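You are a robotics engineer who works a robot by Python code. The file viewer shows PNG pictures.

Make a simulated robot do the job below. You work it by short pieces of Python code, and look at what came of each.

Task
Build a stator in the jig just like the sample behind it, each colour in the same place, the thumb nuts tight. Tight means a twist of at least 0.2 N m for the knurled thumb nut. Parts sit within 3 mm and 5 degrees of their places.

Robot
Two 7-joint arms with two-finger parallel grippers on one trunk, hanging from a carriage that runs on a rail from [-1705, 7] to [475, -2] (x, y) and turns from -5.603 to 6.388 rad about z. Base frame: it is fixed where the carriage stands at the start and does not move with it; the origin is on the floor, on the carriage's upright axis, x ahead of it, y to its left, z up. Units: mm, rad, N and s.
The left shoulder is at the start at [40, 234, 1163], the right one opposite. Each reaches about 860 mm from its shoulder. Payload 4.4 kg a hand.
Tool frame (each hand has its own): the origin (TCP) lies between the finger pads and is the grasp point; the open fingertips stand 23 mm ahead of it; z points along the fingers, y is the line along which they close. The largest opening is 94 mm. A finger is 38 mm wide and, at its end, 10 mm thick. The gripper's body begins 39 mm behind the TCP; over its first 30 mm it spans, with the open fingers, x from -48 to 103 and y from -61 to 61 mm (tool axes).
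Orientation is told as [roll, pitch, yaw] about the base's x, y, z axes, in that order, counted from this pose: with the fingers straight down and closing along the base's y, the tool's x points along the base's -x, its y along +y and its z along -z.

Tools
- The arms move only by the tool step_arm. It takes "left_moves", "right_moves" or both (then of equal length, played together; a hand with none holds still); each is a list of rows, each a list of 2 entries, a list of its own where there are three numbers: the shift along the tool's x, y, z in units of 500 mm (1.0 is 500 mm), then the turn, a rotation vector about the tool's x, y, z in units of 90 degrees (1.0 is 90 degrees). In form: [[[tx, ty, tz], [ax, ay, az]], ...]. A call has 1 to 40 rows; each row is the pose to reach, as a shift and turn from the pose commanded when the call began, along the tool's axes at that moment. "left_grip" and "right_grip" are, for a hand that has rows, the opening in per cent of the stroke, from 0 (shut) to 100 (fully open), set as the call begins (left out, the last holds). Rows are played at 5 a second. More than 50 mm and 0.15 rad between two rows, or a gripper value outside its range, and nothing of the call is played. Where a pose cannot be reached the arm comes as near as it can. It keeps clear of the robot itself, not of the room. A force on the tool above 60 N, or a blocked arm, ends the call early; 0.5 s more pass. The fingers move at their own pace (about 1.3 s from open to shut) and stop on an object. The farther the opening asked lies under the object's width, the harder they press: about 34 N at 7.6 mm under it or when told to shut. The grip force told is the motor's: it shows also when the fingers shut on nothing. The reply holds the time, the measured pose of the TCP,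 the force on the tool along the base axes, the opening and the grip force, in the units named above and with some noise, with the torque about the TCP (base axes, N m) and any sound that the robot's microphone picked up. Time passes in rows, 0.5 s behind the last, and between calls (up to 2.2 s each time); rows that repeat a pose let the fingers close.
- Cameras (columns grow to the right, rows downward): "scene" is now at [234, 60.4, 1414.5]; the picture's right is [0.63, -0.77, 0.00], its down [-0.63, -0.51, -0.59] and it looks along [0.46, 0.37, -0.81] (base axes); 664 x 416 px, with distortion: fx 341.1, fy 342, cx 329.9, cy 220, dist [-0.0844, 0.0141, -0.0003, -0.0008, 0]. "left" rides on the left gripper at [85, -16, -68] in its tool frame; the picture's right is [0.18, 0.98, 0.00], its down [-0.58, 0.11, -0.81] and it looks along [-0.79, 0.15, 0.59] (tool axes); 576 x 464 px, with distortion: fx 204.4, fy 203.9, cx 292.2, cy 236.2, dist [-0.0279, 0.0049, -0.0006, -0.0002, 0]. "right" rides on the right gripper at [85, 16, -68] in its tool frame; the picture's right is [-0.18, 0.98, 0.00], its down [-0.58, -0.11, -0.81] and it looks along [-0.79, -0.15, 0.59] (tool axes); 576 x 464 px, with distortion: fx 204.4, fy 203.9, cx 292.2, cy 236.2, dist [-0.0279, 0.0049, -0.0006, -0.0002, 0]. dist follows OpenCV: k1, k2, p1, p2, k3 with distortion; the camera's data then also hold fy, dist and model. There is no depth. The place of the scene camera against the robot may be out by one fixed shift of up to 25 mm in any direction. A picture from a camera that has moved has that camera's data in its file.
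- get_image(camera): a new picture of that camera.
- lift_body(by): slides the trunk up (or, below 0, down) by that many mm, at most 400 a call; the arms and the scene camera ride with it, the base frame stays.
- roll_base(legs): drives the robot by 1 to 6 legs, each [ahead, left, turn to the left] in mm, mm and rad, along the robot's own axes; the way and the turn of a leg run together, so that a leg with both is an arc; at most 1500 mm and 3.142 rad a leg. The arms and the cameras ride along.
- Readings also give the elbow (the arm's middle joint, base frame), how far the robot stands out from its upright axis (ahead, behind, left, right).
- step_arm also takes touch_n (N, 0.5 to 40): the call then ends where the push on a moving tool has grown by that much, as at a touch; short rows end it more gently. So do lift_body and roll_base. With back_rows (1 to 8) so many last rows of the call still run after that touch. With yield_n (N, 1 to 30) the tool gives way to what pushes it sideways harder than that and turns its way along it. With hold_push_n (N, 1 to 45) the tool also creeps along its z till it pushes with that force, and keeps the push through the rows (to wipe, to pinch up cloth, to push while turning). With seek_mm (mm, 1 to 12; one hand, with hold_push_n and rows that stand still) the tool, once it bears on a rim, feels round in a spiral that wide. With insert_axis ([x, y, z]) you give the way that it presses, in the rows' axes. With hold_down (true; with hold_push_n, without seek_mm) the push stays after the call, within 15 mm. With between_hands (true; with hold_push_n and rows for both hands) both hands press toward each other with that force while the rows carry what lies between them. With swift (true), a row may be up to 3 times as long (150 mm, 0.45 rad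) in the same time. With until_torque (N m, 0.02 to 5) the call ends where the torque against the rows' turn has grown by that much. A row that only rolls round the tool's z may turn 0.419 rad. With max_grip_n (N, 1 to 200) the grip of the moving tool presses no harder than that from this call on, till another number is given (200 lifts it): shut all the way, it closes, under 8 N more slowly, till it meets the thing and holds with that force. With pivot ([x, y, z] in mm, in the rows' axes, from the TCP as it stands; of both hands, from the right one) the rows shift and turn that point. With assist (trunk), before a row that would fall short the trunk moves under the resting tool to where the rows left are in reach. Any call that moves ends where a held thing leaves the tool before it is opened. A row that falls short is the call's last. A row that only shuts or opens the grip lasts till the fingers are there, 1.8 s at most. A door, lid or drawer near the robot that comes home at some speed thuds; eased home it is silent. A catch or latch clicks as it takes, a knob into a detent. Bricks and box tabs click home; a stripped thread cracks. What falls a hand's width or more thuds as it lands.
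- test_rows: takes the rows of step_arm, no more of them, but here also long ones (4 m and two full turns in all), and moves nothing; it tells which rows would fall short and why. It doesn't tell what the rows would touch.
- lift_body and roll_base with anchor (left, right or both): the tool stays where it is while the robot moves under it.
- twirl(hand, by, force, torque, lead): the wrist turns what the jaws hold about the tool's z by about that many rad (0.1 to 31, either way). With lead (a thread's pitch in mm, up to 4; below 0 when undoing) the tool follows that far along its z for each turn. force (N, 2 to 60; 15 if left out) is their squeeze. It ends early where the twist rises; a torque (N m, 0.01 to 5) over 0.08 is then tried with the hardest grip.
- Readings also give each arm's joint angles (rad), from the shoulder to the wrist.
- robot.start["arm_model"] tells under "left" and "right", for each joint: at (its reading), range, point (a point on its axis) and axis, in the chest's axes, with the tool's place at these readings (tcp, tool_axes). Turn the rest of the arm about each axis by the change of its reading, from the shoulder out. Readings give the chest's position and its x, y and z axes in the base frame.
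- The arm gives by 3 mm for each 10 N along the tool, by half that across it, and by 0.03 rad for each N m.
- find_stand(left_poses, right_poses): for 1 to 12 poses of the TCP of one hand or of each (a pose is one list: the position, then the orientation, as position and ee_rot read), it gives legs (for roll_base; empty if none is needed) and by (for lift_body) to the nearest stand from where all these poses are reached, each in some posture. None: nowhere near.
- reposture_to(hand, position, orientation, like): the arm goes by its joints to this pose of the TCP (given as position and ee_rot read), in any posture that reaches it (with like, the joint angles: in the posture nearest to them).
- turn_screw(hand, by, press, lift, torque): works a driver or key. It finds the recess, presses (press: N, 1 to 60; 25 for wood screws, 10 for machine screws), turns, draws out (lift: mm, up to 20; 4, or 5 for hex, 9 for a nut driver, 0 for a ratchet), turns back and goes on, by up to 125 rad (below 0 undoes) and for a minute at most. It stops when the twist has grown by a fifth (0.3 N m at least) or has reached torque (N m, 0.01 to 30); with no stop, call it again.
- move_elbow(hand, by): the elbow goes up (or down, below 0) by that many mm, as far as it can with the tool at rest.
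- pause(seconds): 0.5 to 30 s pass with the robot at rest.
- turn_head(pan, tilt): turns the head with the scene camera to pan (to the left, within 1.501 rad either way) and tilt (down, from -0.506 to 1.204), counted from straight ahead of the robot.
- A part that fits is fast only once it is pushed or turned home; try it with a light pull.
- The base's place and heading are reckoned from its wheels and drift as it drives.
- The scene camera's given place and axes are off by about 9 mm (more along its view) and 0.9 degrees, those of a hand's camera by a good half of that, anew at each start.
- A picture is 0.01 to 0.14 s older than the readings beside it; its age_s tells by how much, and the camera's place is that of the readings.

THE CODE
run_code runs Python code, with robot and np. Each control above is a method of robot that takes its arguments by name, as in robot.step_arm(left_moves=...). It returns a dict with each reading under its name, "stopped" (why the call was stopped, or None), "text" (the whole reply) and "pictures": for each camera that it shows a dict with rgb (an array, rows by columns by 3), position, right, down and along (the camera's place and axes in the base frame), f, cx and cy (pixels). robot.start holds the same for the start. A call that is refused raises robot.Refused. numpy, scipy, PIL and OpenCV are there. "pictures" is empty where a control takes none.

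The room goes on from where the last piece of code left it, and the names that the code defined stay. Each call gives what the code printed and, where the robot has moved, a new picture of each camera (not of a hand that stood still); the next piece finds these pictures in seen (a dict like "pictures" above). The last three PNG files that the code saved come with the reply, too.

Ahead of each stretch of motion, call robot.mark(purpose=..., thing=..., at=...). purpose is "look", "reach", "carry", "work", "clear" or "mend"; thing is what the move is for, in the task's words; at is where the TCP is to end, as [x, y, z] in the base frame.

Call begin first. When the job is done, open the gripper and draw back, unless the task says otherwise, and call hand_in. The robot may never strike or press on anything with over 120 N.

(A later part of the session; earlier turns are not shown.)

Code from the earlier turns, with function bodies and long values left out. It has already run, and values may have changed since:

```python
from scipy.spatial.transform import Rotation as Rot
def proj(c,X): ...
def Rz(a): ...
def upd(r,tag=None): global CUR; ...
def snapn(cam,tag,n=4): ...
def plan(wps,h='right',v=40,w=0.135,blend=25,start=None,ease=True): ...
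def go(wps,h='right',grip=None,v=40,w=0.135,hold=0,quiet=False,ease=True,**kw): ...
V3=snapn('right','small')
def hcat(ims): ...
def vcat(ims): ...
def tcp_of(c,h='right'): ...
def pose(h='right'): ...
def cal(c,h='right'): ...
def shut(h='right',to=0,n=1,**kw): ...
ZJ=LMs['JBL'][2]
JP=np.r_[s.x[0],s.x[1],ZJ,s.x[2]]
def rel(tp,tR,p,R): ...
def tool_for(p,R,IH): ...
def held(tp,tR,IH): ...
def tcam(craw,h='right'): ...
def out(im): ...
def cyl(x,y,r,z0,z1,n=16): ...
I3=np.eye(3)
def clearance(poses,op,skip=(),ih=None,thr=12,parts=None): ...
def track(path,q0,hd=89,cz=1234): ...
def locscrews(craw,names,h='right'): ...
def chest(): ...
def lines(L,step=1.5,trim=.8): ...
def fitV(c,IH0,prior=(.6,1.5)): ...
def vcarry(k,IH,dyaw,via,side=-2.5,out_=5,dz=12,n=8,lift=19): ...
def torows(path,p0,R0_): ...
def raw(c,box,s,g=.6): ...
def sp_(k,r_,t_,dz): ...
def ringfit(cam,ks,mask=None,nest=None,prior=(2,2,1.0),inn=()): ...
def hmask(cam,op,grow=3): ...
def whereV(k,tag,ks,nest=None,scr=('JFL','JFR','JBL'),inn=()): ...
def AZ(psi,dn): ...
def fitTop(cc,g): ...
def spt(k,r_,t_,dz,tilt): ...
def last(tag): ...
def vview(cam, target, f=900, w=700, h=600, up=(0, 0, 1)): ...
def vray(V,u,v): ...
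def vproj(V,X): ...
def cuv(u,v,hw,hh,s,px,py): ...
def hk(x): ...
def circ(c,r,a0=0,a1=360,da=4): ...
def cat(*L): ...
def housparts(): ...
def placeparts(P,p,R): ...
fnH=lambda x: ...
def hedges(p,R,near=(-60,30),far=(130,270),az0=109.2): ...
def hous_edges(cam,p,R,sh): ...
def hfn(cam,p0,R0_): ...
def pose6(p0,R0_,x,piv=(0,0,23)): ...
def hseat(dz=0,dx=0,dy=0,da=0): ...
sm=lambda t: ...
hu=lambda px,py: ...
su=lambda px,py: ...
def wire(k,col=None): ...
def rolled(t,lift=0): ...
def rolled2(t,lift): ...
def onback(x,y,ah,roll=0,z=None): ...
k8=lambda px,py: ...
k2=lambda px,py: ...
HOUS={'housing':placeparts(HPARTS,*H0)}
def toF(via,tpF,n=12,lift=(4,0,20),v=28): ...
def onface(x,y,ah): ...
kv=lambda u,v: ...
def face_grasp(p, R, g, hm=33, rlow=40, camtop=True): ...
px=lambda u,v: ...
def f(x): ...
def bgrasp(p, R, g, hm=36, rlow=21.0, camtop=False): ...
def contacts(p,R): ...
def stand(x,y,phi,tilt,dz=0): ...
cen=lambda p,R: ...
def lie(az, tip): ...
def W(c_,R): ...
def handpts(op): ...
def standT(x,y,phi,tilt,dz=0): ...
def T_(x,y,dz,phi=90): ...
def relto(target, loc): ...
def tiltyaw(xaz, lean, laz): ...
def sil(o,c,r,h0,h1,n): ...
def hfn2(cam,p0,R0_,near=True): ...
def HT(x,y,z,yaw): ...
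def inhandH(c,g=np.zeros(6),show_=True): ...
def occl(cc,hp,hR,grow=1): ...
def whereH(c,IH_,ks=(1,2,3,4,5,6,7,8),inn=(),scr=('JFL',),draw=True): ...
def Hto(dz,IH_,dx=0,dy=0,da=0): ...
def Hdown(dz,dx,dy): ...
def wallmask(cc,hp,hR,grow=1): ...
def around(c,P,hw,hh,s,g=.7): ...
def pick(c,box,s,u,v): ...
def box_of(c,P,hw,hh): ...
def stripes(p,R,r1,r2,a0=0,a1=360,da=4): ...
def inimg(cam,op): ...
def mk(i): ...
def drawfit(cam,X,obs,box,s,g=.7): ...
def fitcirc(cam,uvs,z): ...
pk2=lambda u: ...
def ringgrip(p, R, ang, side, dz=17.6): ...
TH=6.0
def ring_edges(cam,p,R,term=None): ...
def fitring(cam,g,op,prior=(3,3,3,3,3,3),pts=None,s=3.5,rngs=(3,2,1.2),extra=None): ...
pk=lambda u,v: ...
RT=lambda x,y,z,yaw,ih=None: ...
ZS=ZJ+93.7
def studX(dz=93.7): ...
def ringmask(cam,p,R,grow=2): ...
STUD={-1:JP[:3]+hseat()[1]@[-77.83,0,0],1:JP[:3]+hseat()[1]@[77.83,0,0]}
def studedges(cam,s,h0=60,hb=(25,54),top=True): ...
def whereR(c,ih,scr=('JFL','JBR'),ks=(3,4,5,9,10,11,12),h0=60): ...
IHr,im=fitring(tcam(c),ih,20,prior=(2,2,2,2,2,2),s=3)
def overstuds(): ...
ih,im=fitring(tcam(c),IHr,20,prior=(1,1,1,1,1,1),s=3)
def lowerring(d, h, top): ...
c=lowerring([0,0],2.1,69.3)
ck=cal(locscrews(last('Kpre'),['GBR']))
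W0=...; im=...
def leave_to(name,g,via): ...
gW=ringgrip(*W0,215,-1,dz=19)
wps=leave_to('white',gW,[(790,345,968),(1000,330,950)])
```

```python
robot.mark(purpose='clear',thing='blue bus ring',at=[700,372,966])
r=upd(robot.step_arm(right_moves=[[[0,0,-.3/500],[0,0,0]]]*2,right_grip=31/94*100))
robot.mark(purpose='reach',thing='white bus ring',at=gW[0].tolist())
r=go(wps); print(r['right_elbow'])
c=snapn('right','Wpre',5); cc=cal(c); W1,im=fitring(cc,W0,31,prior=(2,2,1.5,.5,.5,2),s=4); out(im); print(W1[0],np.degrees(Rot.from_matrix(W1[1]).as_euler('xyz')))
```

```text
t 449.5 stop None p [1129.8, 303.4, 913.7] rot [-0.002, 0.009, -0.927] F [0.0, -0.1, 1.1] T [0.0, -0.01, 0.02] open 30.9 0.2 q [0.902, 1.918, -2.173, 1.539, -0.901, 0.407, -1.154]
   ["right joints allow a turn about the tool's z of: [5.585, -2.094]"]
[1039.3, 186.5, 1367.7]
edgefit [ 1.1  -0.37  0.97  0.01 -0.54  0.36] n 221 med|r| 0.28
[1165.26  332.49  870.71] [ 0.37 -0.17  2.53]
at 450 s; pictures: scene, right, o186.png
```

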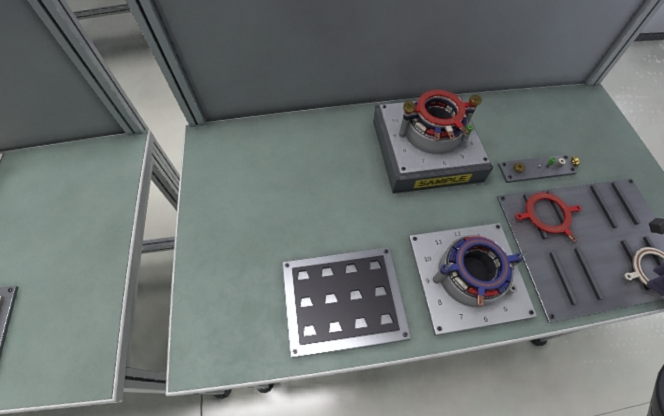

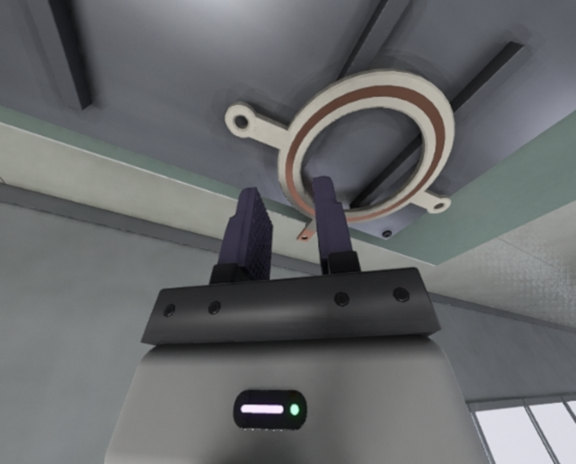

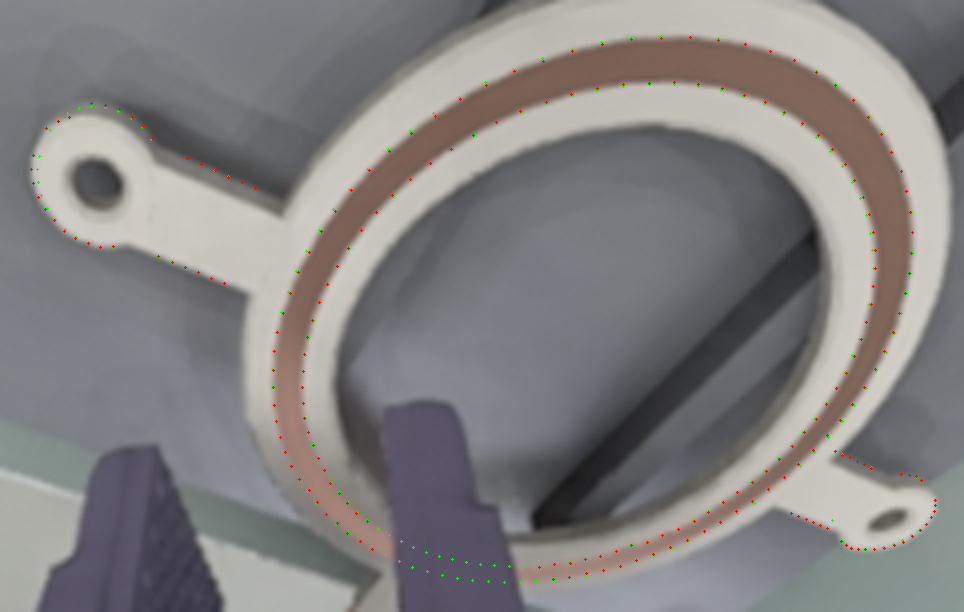

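```python
def pickring(Rg,name,top,way):
    global IHr
    g=ringgrip(Rg[0],Rz(np.arctan2(Rg[1][1,0],Rg[1][0,0])),215,-1,dz=18.9)
    r=go([(g[0]+[0,0,8],g[1],8),(*g,3)],touch_n=3.5)
    c=snapn('right',name+'at',4); R2,im=fitring(cal(c),Rg,31,prior=(2,2,2,1,1,1),s=3); tp,tR=tcp_of(c); ih=rel(tp,tR,*R2); print(ih[0])
    assert abs(ih[0][1]-44)<2.5 and 16<ih[0][2]<19.8
    r=shut()
    robot.mark(purpose='carry',thing=name+' bus ring',at=tool_for(JP[:3]+[0,0,top],Rz(JP[3]),ih)[0].tolist())
    r=go([(tp+[0,0,8],tR,4)]+[(tp+w,tR,v) for w,v in way]); assert not r['stopped']
    c=snapn('right',name+'high',5); IHr,im=fitring(tcam(c),ih,20,prior=(2,2,2,2,2,2),s=3); out(im); print(IHr[0],held(*tcp_of(c),IHr)[0])
pickring(W1,'white',75,[([-10,15,22],10),([-75,60,36],20),([-95,65,104],16)])
```

```text
t 451.3 stop None p [1130.7, 305.4, 889.3] rot [-0.003, -0.002, -0.917] F [0.0, -0.6, -0.7] T [-0.01, -0.02, -0.01] open 30.9 0.0 q [0.958, 1.852, -2.269, 1.482, -0.848, 0.375, -1.196]
   ["right joints allow a turn about the tool's z of: [5.585, -2.094]"]
edgefit [-0.4  -0.35 -0.3  -0.26  0.07 -0.02] n 220 med|r| 0.29
[ 0.31 44.39 19.08]
t 452.3 stop None p [1130.9, 305.2, 889.0] rot [-0.001, -0.002, -0.917] F [0.1, -0.8, -0.7] T [0.01, -0.01, 0.0] open 18.1 34.2 q [0.958, 1.852, -2.271, 1.482, -0.846, 0.374, -1.196]
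   ["right joints allow a turn about the tool's z of: [5.585, -2.094]"]
t 455.8 stop None p [1034.6, 370.7, 994.7] rot [-0.003, -0.002, -0.917] F [0.7, -0.1, -1.5] T [-0.02, 0.07, 0.01] open 18.0 34.5 q [0.606, 2.033, -1.639, 1.876, -1.347, 0.564, -0.546]
   ["right joints allow a turn about the tool's z of: [5.76, -2.443]"]
edgefit [-0.33 -0.59  0.58  0.14  0.3  -1.06] n 214 med|r| 0.28
[ 0.01 43.77 18.5 ] [1069.76  396.68  975.44]
at 456 s; pictures: scene, right, o187.png
```

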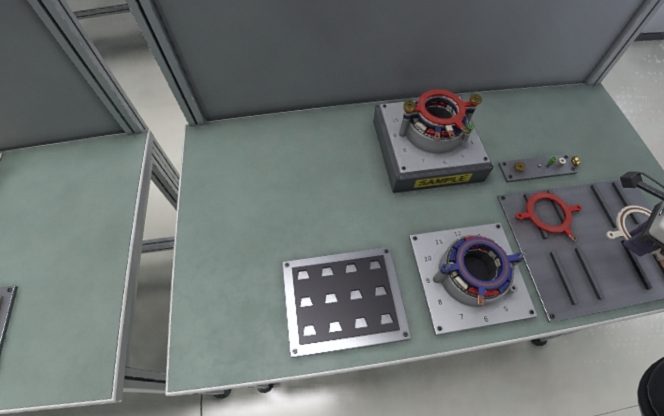

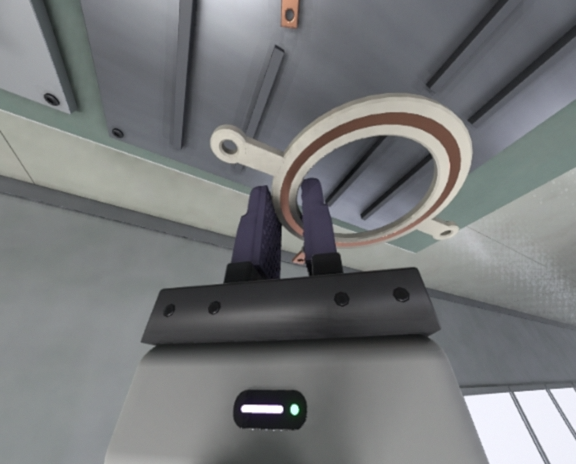

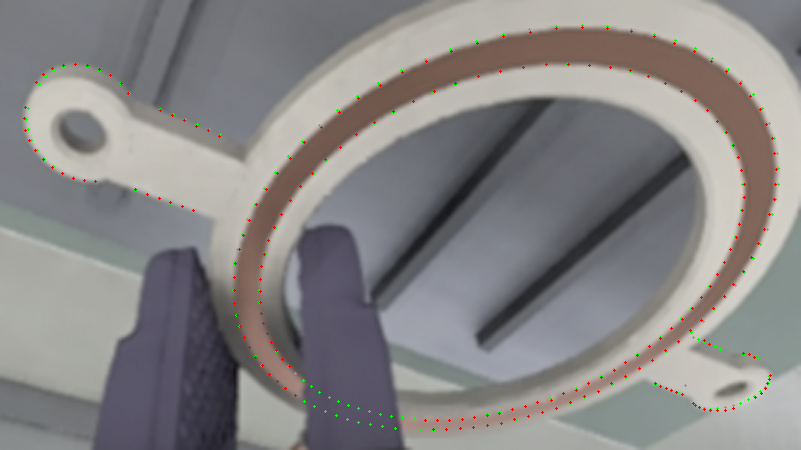

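```python
SO=np.array([-.4,-1.0,0])
def whereR(c,ih,scr=('JFL','JBR')):
    l=locscrews(c,list(scr)); cc=cal(l); hp,hR=held(*tcp_of(l),ih); ims=[]; E={}
    for s in(-1,1):
        o=np.array(cc['position'])-STUD[s]-SO; X=sil(o,[0,0],2.85,74,93,8)[0]+STUD[s]+SO; u=proj(cc,STUD[s]+[0,0,88]).round().astype(int)
        ims.append(drawfit(cc,np.vstack([X,circ(STUD[s]+SO+[0,0,93.7],2.8,0,360,20)[0],circ(hp+hR@[s*77.83,0,0],4.5,0,360,20)[0]]),None,(u[0]-24,u[1]-30,u[0]+24,u[1]+28),16))
        E[s]=hp+hR@[s*77.83,0,-TH]-STUD[s]-SO-[0,0,93.7]; print('ear',s,'err',E[s])
    out(hcat(ims)); return E
c=overstuds(); ih,im=fitring(tcam(c),IHr,20,prior=(1,1,1,1,1,1),s=3); print(ih[0]-IHr[0]); E=whereR(c,IHr)
```

```text
t 459.5 stop None p [699.6, 370.0, 983.9] rot [0.0, -0.007, -0.943] F [0.7, 0.0, 0.4] T [0.01, 0.0, 0.0] open 18.0 34.8 q [0.613, 1.491, -1.278, 2.454, -2.147, 1.229, 0.833]
   ["right joints allow a turn about the tool's z of: [2.094, -3.84]"]
[997.2, 312.1, 1271.7]
edgefit [ 0.19 -0.29 -0.42 -0.09 -0.41  0.2 ] n 218 med|r| 0.31
[-0.34 -0.01  0.42]
screws shift [-0.42 -0.75  0.07] [ 0.   -0.12  0.04  0.06]
ear -1 err [-0.3  -0.6   3.45]
ear 1 err [-0.3  -0.26  3.3 ]
at 460 s; pictures: scene, right, o188.png
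```

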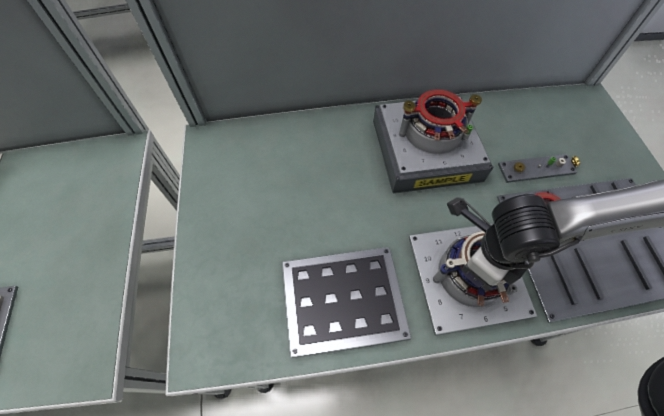

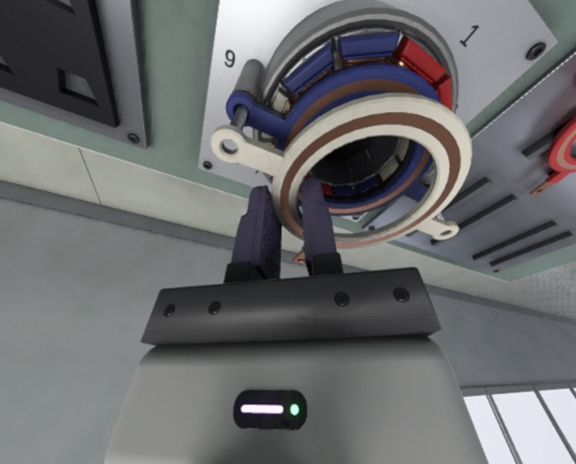

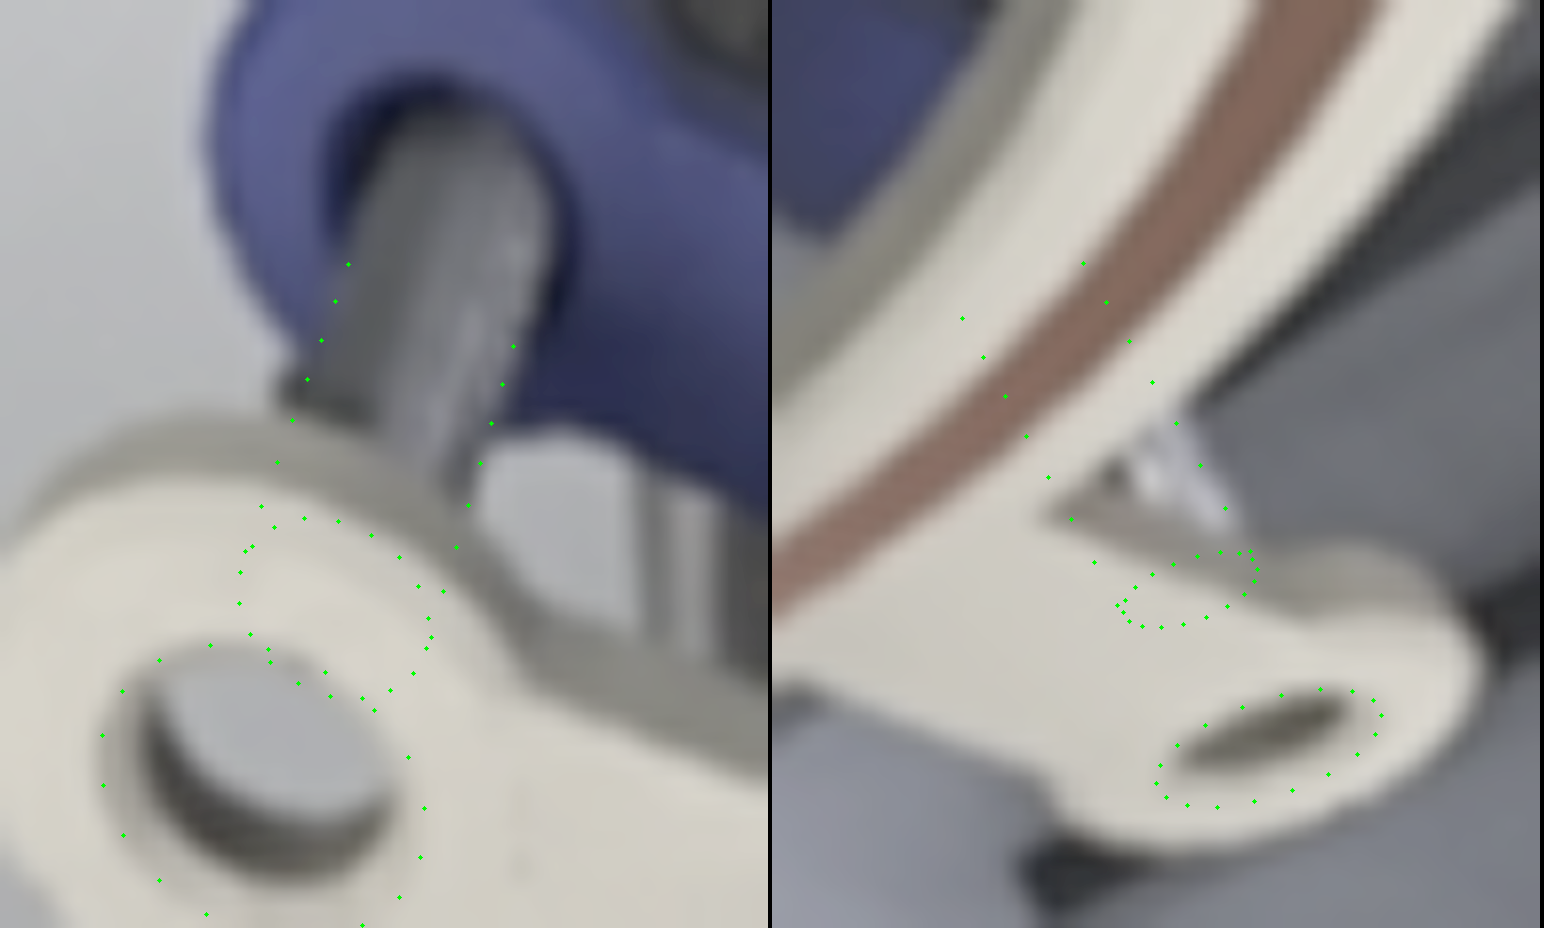

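```python
c=lowerring([0.2,0.85],3.4,74.6)
```

```text
t 462.9 stop stopped in row 15 (right hand): the force on the tool changed by as much as was asked; the commanded pose now lies on the row's line, as far along as the tool got p [701.5, 370.7, 956.6] rot [0.0, -0.007, -0.943] F [-0.4, -0.3, -0.3] T [0.02, 0.08, 0.0] open 18.0 33.3 q [0.569, 1.45, -1.304, 2.398, -2.211, 1.192, 0.838]
   ["right joints allow a turn about the tool's z of: [2.094, -3.84]", "stopped in row 15 (right hand): the force on the tool changed by as much as was asked; the commanded pose now lies on the row's line, as far along as the tool got"]
edgefit [ 0.09 -0.15 -0.2   0.03 -0.27  0.03] n 219 med|r| 0.29
[-0.17 -0.02  0.2 ] [ -0.02   1.79 -28.55]
screws shift [-0.74  0.31 -0.5 ] [ 0.1   0.24 -0.03 -0.11]
ring at [-0.22 -0.92 74.95]
at 463 s; pictures: scene, right, o189.png
```

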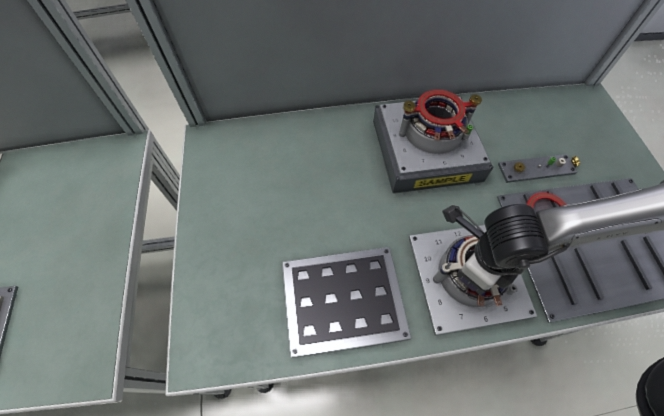

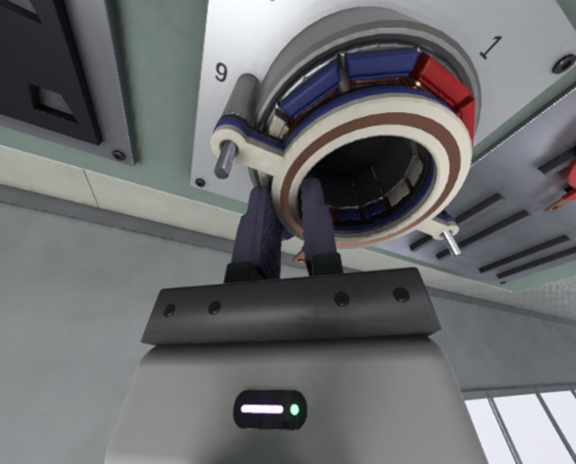

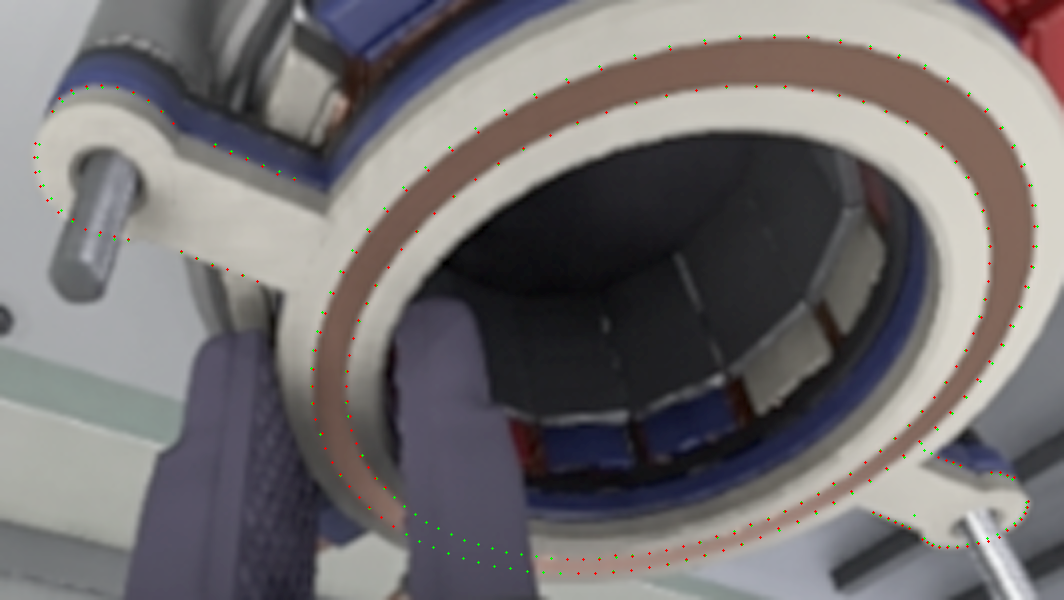

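```python
HOUS['stack']=[cyl(JP[0],JP[1],54.5,ZJ+57,ZJ+75)]
R0r=(np.array([972.2,510.5,870.3]),I3); gR_=ringgrip(*R0r,215,-1,dz=19)
p0,R0_=pose(); pre=(gR_[0]+[0,0,24],gR_[1])
wps=[(p0+[0,0,22],R0_,9),(np.array([760,410,995.]),gR_[1],30),(np.array([860,460,990.]),gR_[1],38),(pre[0]+[-8,-4,22],gR_[1],30),(*pre,12)]
path=plan(wps); res=clearance(path[2:],31); assert min([v[0] for v in res.values()]+[9])>6
robot.mark(purpose='clear',thing='white bus ring',at=[701,371,980])
r=upd(robot.step_arm(right_moves=[[[0,0,-.2/500],[0,0,0]]]*2,right_grip=31/94*100))
robot.mark(purpose='reach',thing='red bus ring',at=gR_[0].tolist())
r=go(wps); print(r['right_elbow'])
c=snapn('right','Rpre',5); cc=cal(c); R1r,im=fitring(cc,R0r,31,prior=(2,2,1.5,.5,.5,2),s=4); out(im); print(R1r[0],np.degrees(Rot.from_matrix(R1r[1]).as_euler('xyz')))
```

```text
{}
t 467.2 stop None p [936.4, 485.0, 913.0] rot [-0.007, -0.001, -0.958] F [-0.5, -0.4, -0.7] T [0.02, 0.01, 0.01] open 31.0 0.0 q [0.497, 1.651, -1.339, 1.712, -1.616, 0.731, -0.117]
   ["right joints allow a turn about the tool's z of: [2.967, -2.793]"]
[1015.3, 282.7, 1317.6]
edgefit [ 1.39  0.72  0.31  0.22 -0.01 -0.17] n 221 med|r| 0.19
[973.59 511.22 870.61] [ 0.22 -0.01 -0.17]
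at 467 s; pictures: scene, right, o190.png
```

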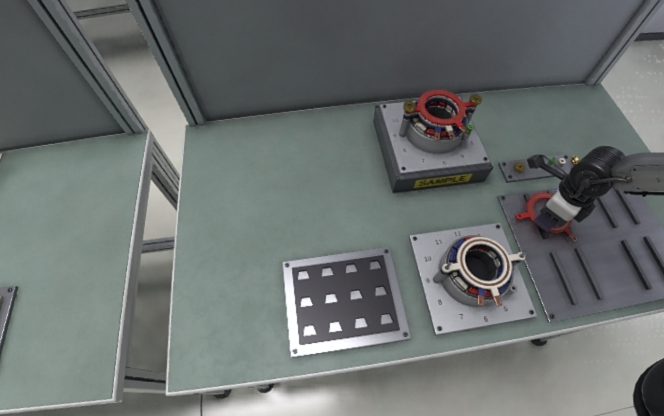

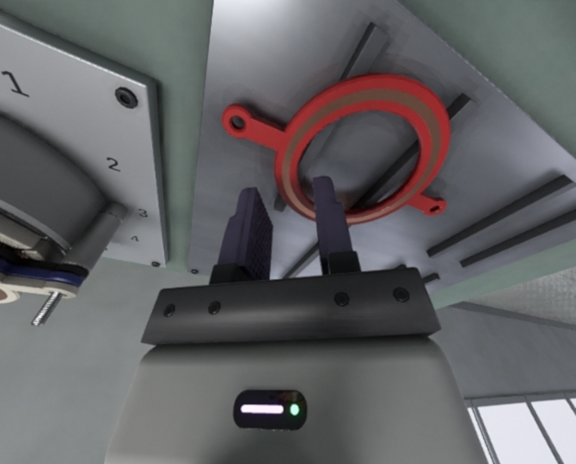

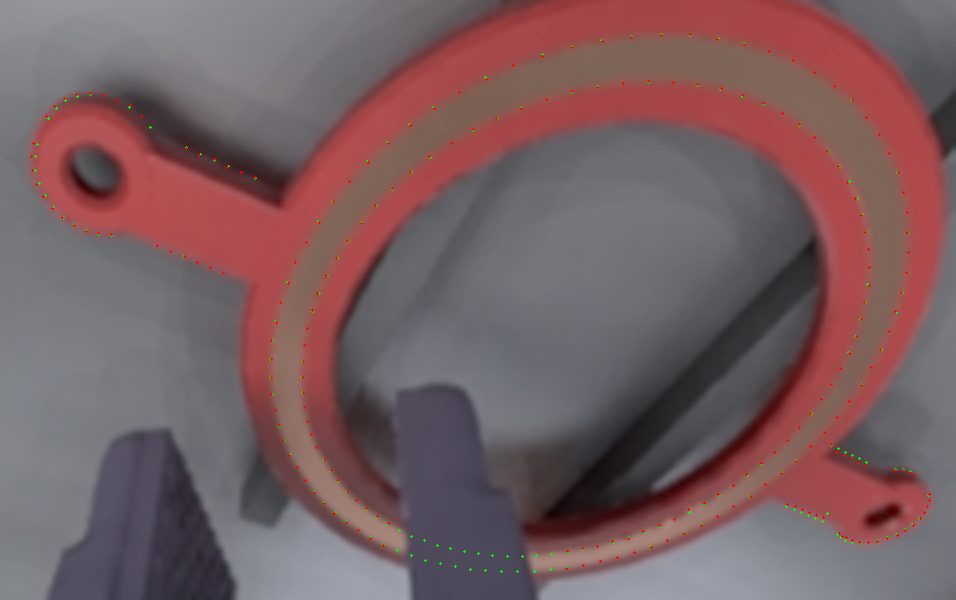

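```python
pickring(R1r,'red',81,[([0,-15,30],12),([-5,-45,104],16)])
```

```text
t 469.2 stop None p [935.2, 484.9, 889.7] rot [0.001, -0.008, -0.961] F [0.0, 0.9, -1.0] T [-0.03, 0.01, -0.01] open 31.0 0.1 q [0.478, 1.599, -1.351, 1.667, -1.649, 0.707, -0.098]
   ["right joints allow a turn about the tool's z of: [2.967, -2.793]"]
edgefit [-0.87  0.17  0.41 -0.13 -0.11 -0.03] n 221 med|r| 0.19
[-0.12 44.24 18.86]
t 469.9 stop None p [935.2, 484.9, 889.7] rot [0.001, -0.008, -0.961] F [1.4, -0.1, -0.1] T [0.02, -0.03, 0.0] open 18.3 34.2 q [0.478, 1.599, -1.351, 1.667, -1.649, 0.707, -0.096]
   ["right joints allow a turn about the tool's z of: [2.967, -2.793]"]
t 472.5 stop None p [931.6, 439.3, 993.6] rot [-0.001, -0.008, -0.961] F [-0.2, -1.1, -1.6] T [-0.01, 0.03, 0.01] open 18.2 33.8 q [0.576, 1.876, -1.374, 1.981, -1.628, 0.771, -0.047]
   ["right joints allow a turn about the tool's z of: [2.967, -2.967]"]
edgefit [-0.33 -0.52  0.01  0.03  0.01 -0.21] n 219 med|r| 0.2
[-0.35 43.67 18.85] [967.92 464.9  974.75]
at 473 s; pictures: scene, right, o191.png
```

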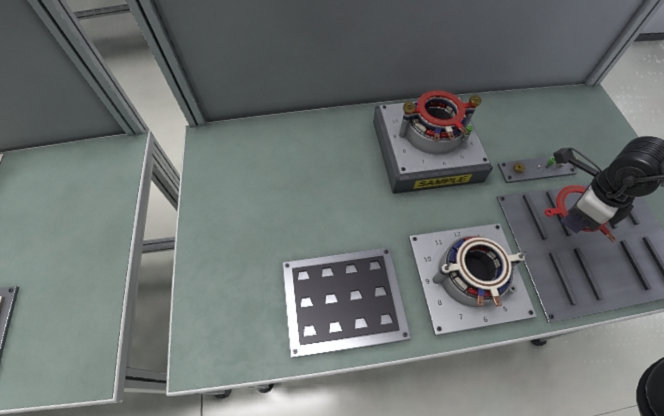

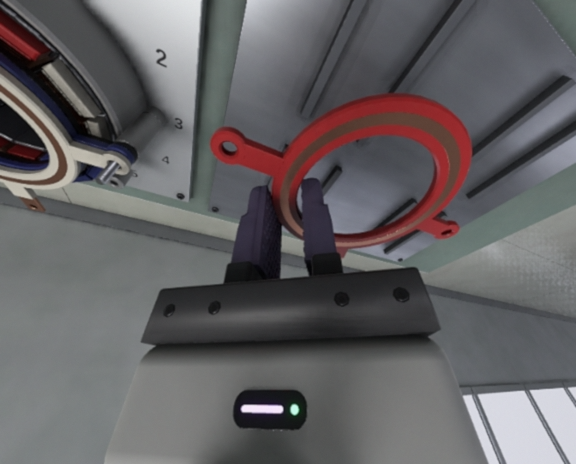

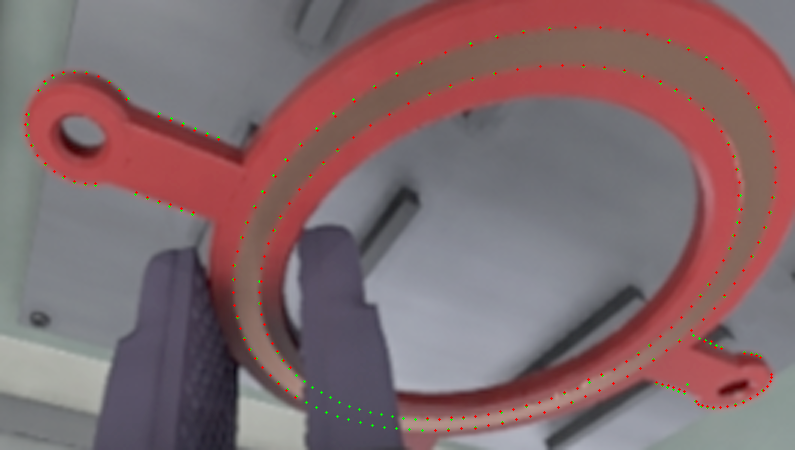

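```python
SO=np.array([-.4,-.7,0])
c=overstuds(); ih,im=fitring(tcam(c),IHr,20,prior=(1,1,1,1,1,1),s=3); print(ih[0]-IHr[0]); E=whereR(c,IHr)
```

```text
t 475.8 stop None p [700.5, 370.7, 984.2] rot [-0.001, -0.008, -0.961] F [0.8, 0.3, 0.0] T [-0.01, 0.06, -0.03] open 18.2 33.6 q [0.569, 1.482, -1.237, 2.447, -2.154, 1.23, 0.846]
   ["right joints allow a turn about the tool's z of: [2.094, -3.84]"]
[992.5, 312.5, 1270.1]
edgefit [-0.02  0.03  0.04  0.04 -0.02 -0.03] n 220 med|r| 0.29
[ 0.04  0.01 -0.04]
screws shift [0.8  0.47 0.67] [ 0.11  0.32 -0.13 -0.24]
ear -1 err [-0.82 -0.19  2.67]
ear 1 err [-0.82 -0.93  2.95]
at 476 s; pictures: scene, right, o192.png
```

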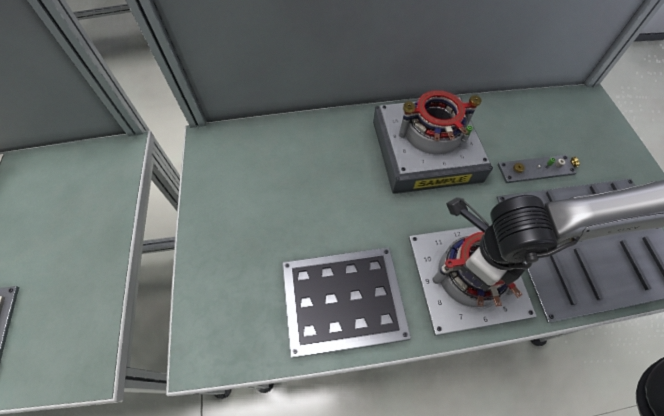

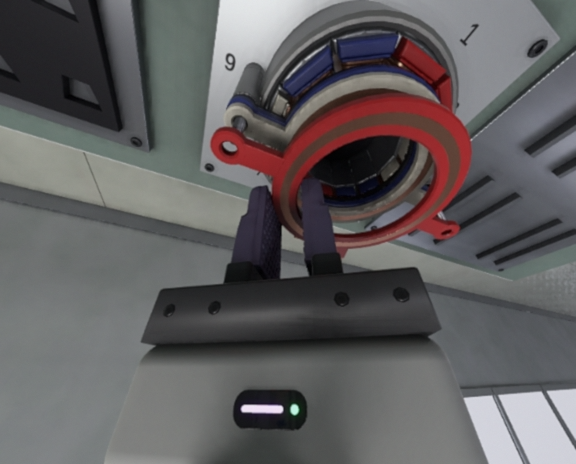

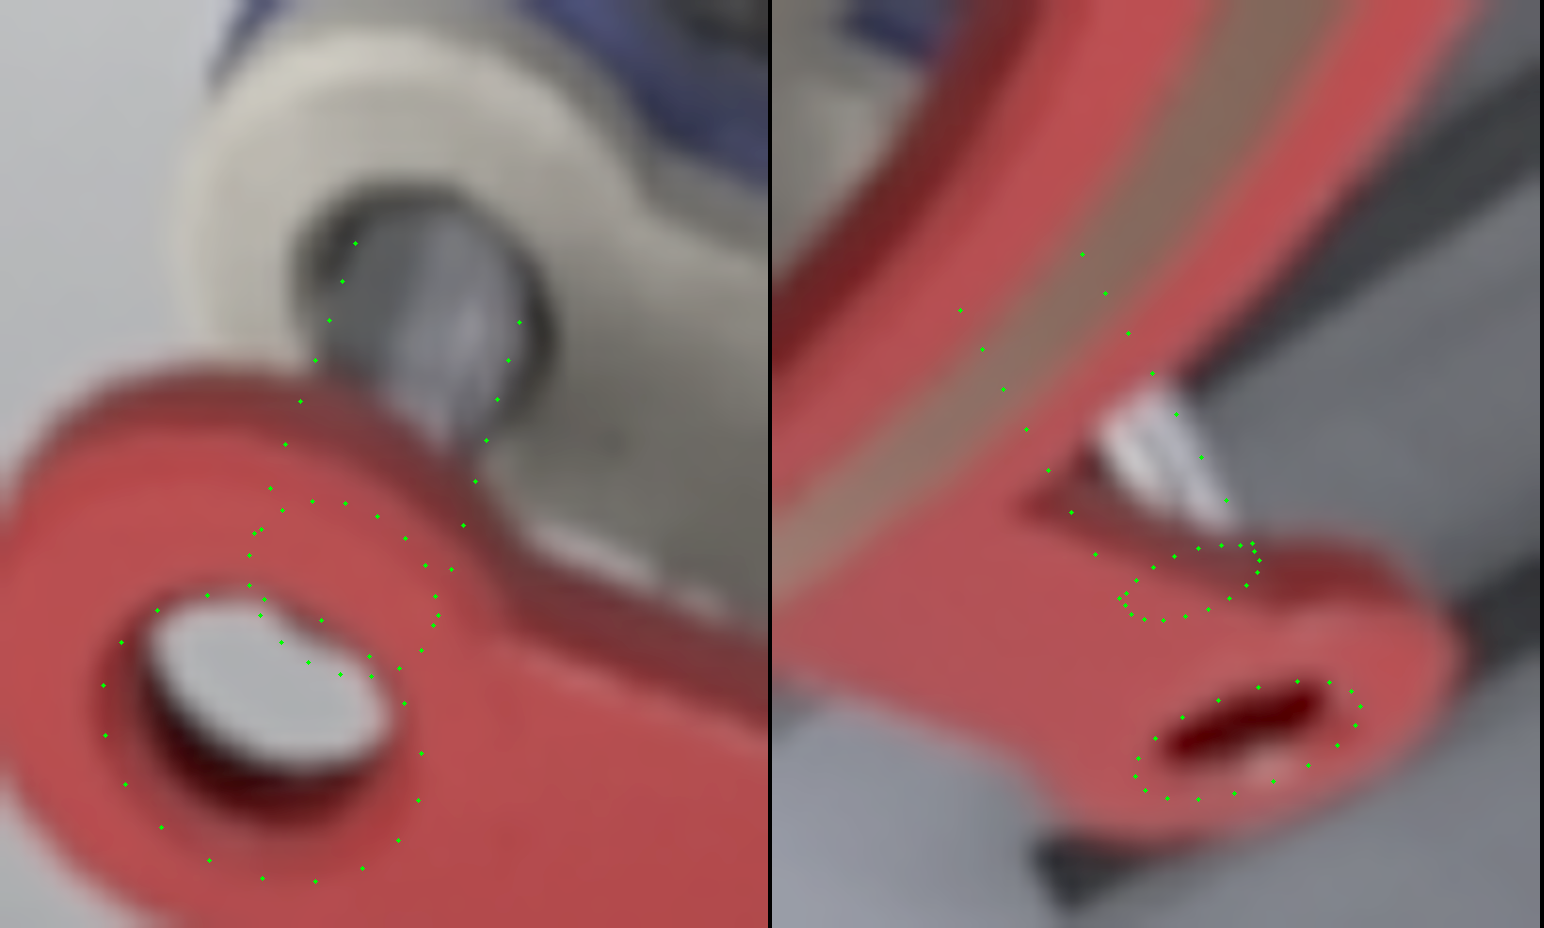

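```python
c=lowerring([0.7,0.55],2.8,80.4)
```

```text
t 478.8 stop stopped in row 13 (right hand): the force on the tool changed by as much as was asked; the commanded pose now lies on the row's line, as far along as the tool got p [700.0, 371.7, 961.6] rot [0.001, -0.008, -0.961] F [0.4, 0.1, 1.1] T [0.02, -0.02, 0.0] open 18.2 34.3 q [0.536, 1.45, -1.257, 2.405, -2.203, 1.204, 0.85]
   ["right joints allow a turn about the tool's z of: [2.094, -3.84]", "stopped in row 13 (right hand): the force on the tool changed by as much as was asked; the commanded pose now lies on the row's line, as far along as the tool got"]
edgefit [ 0.02 -0.    0.1   0.02  0.04 -0.13] n 219 med|r| 0.25
[-0.01  0.01 -0.1 ] [  0.25   0.28 -21.71]
screws shift [0.6  0.12 0.24] [ 0.03  0.15 -0.05 -0.11]
ring at [-0.77 -0.59 81.38]
at 479 s; pictures: scene, right, o193.png
```

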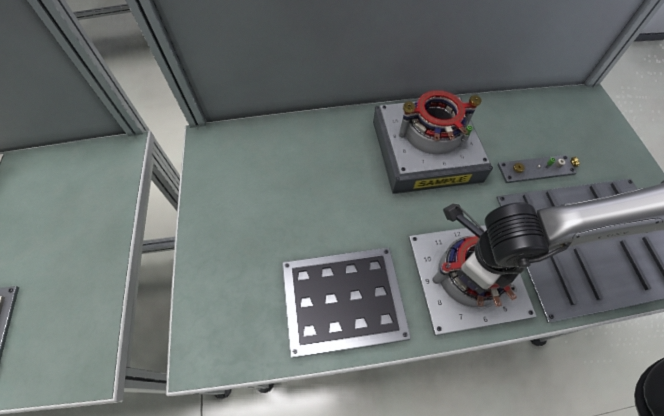

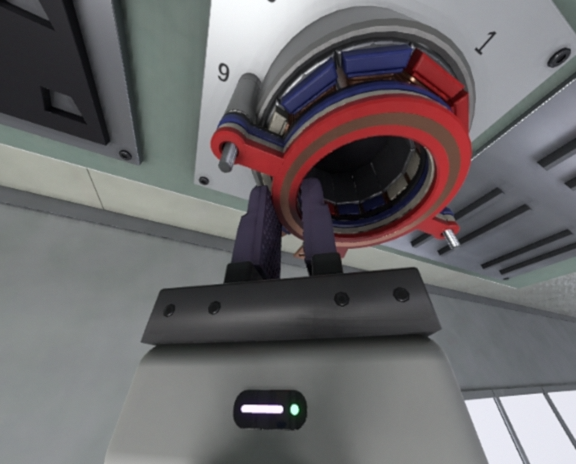

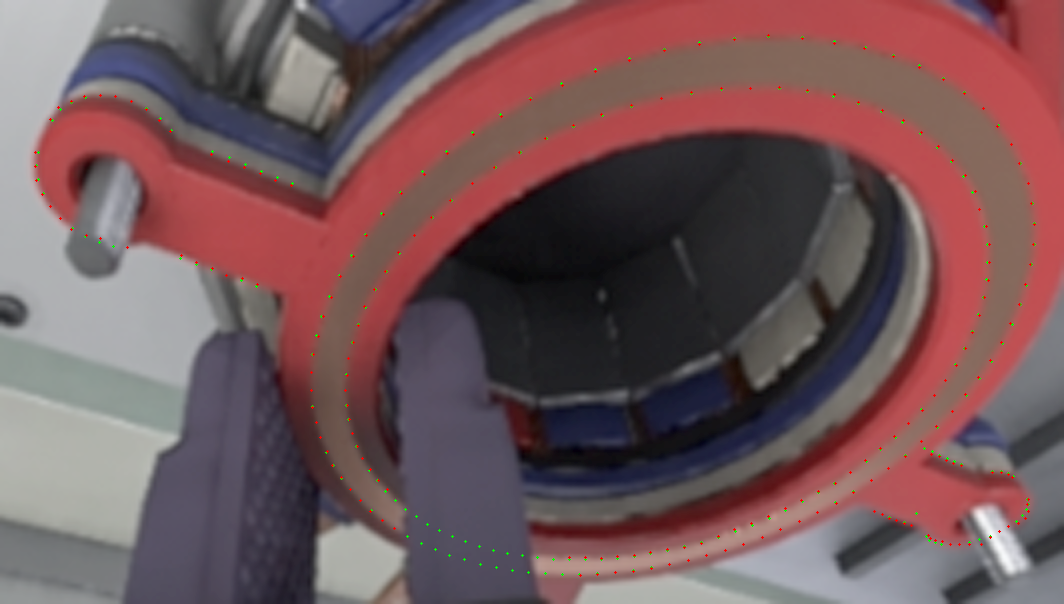

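```python
def ar(tag,P,hw,hh,s,g=.7):
    c_=last(tag) if isinstance(tag,str) else tag; u=proj(cal(c_),np.array(P,float)).round().astype(int); bx=(max(u[0]-hw,0),max(u[1]-hh,0),min(u[0]+hw,576),min(u[1]+hh,464)); print(tag if isinstance(tag,str) else '',bx,s); return raw(c_,bx,s,g)
N1=(953,640,870)
out(hcat([ar('dnR12',N1,30,28,10),ar('V12e',N1,30,28,10),ar(V3,N1,30,28,10)]))
out(vcat([ar('F5',(1065,642,875),45,22,18),ar('pre4R12',(1050,642,875),50,25,16)]))
out(hcat([ar('r315',(1080,642,875),45,22,12),ar(V3,(1085,642,875),60,28,7)]))
```

```text
dnR12 (np.int64(503), np.int64(58), np.int64(563), np.int64(114)) 10
V12e (np.int64(509), np.int64(398), np.int64(569), np.int64(454)) 10
 (np.int64(335), np.int64(102), np.int64(395), np.int64(158)) 10
F5 (np.int64(395), np.int64(36), np.int64(485), np.int64(80)) 18
pre4R12 (np.int64(9), np.int64(307), np.int64(109), np.int64(357)) 16
r315 (np.int64(404), 0, np.int64(494), np.int64(33)) 12
 (np.int64(167), np.int64(131), np.int64(287), np.int64(187)) 7
at 479 s; pictures: o194.png, o195.png, o196.png
```

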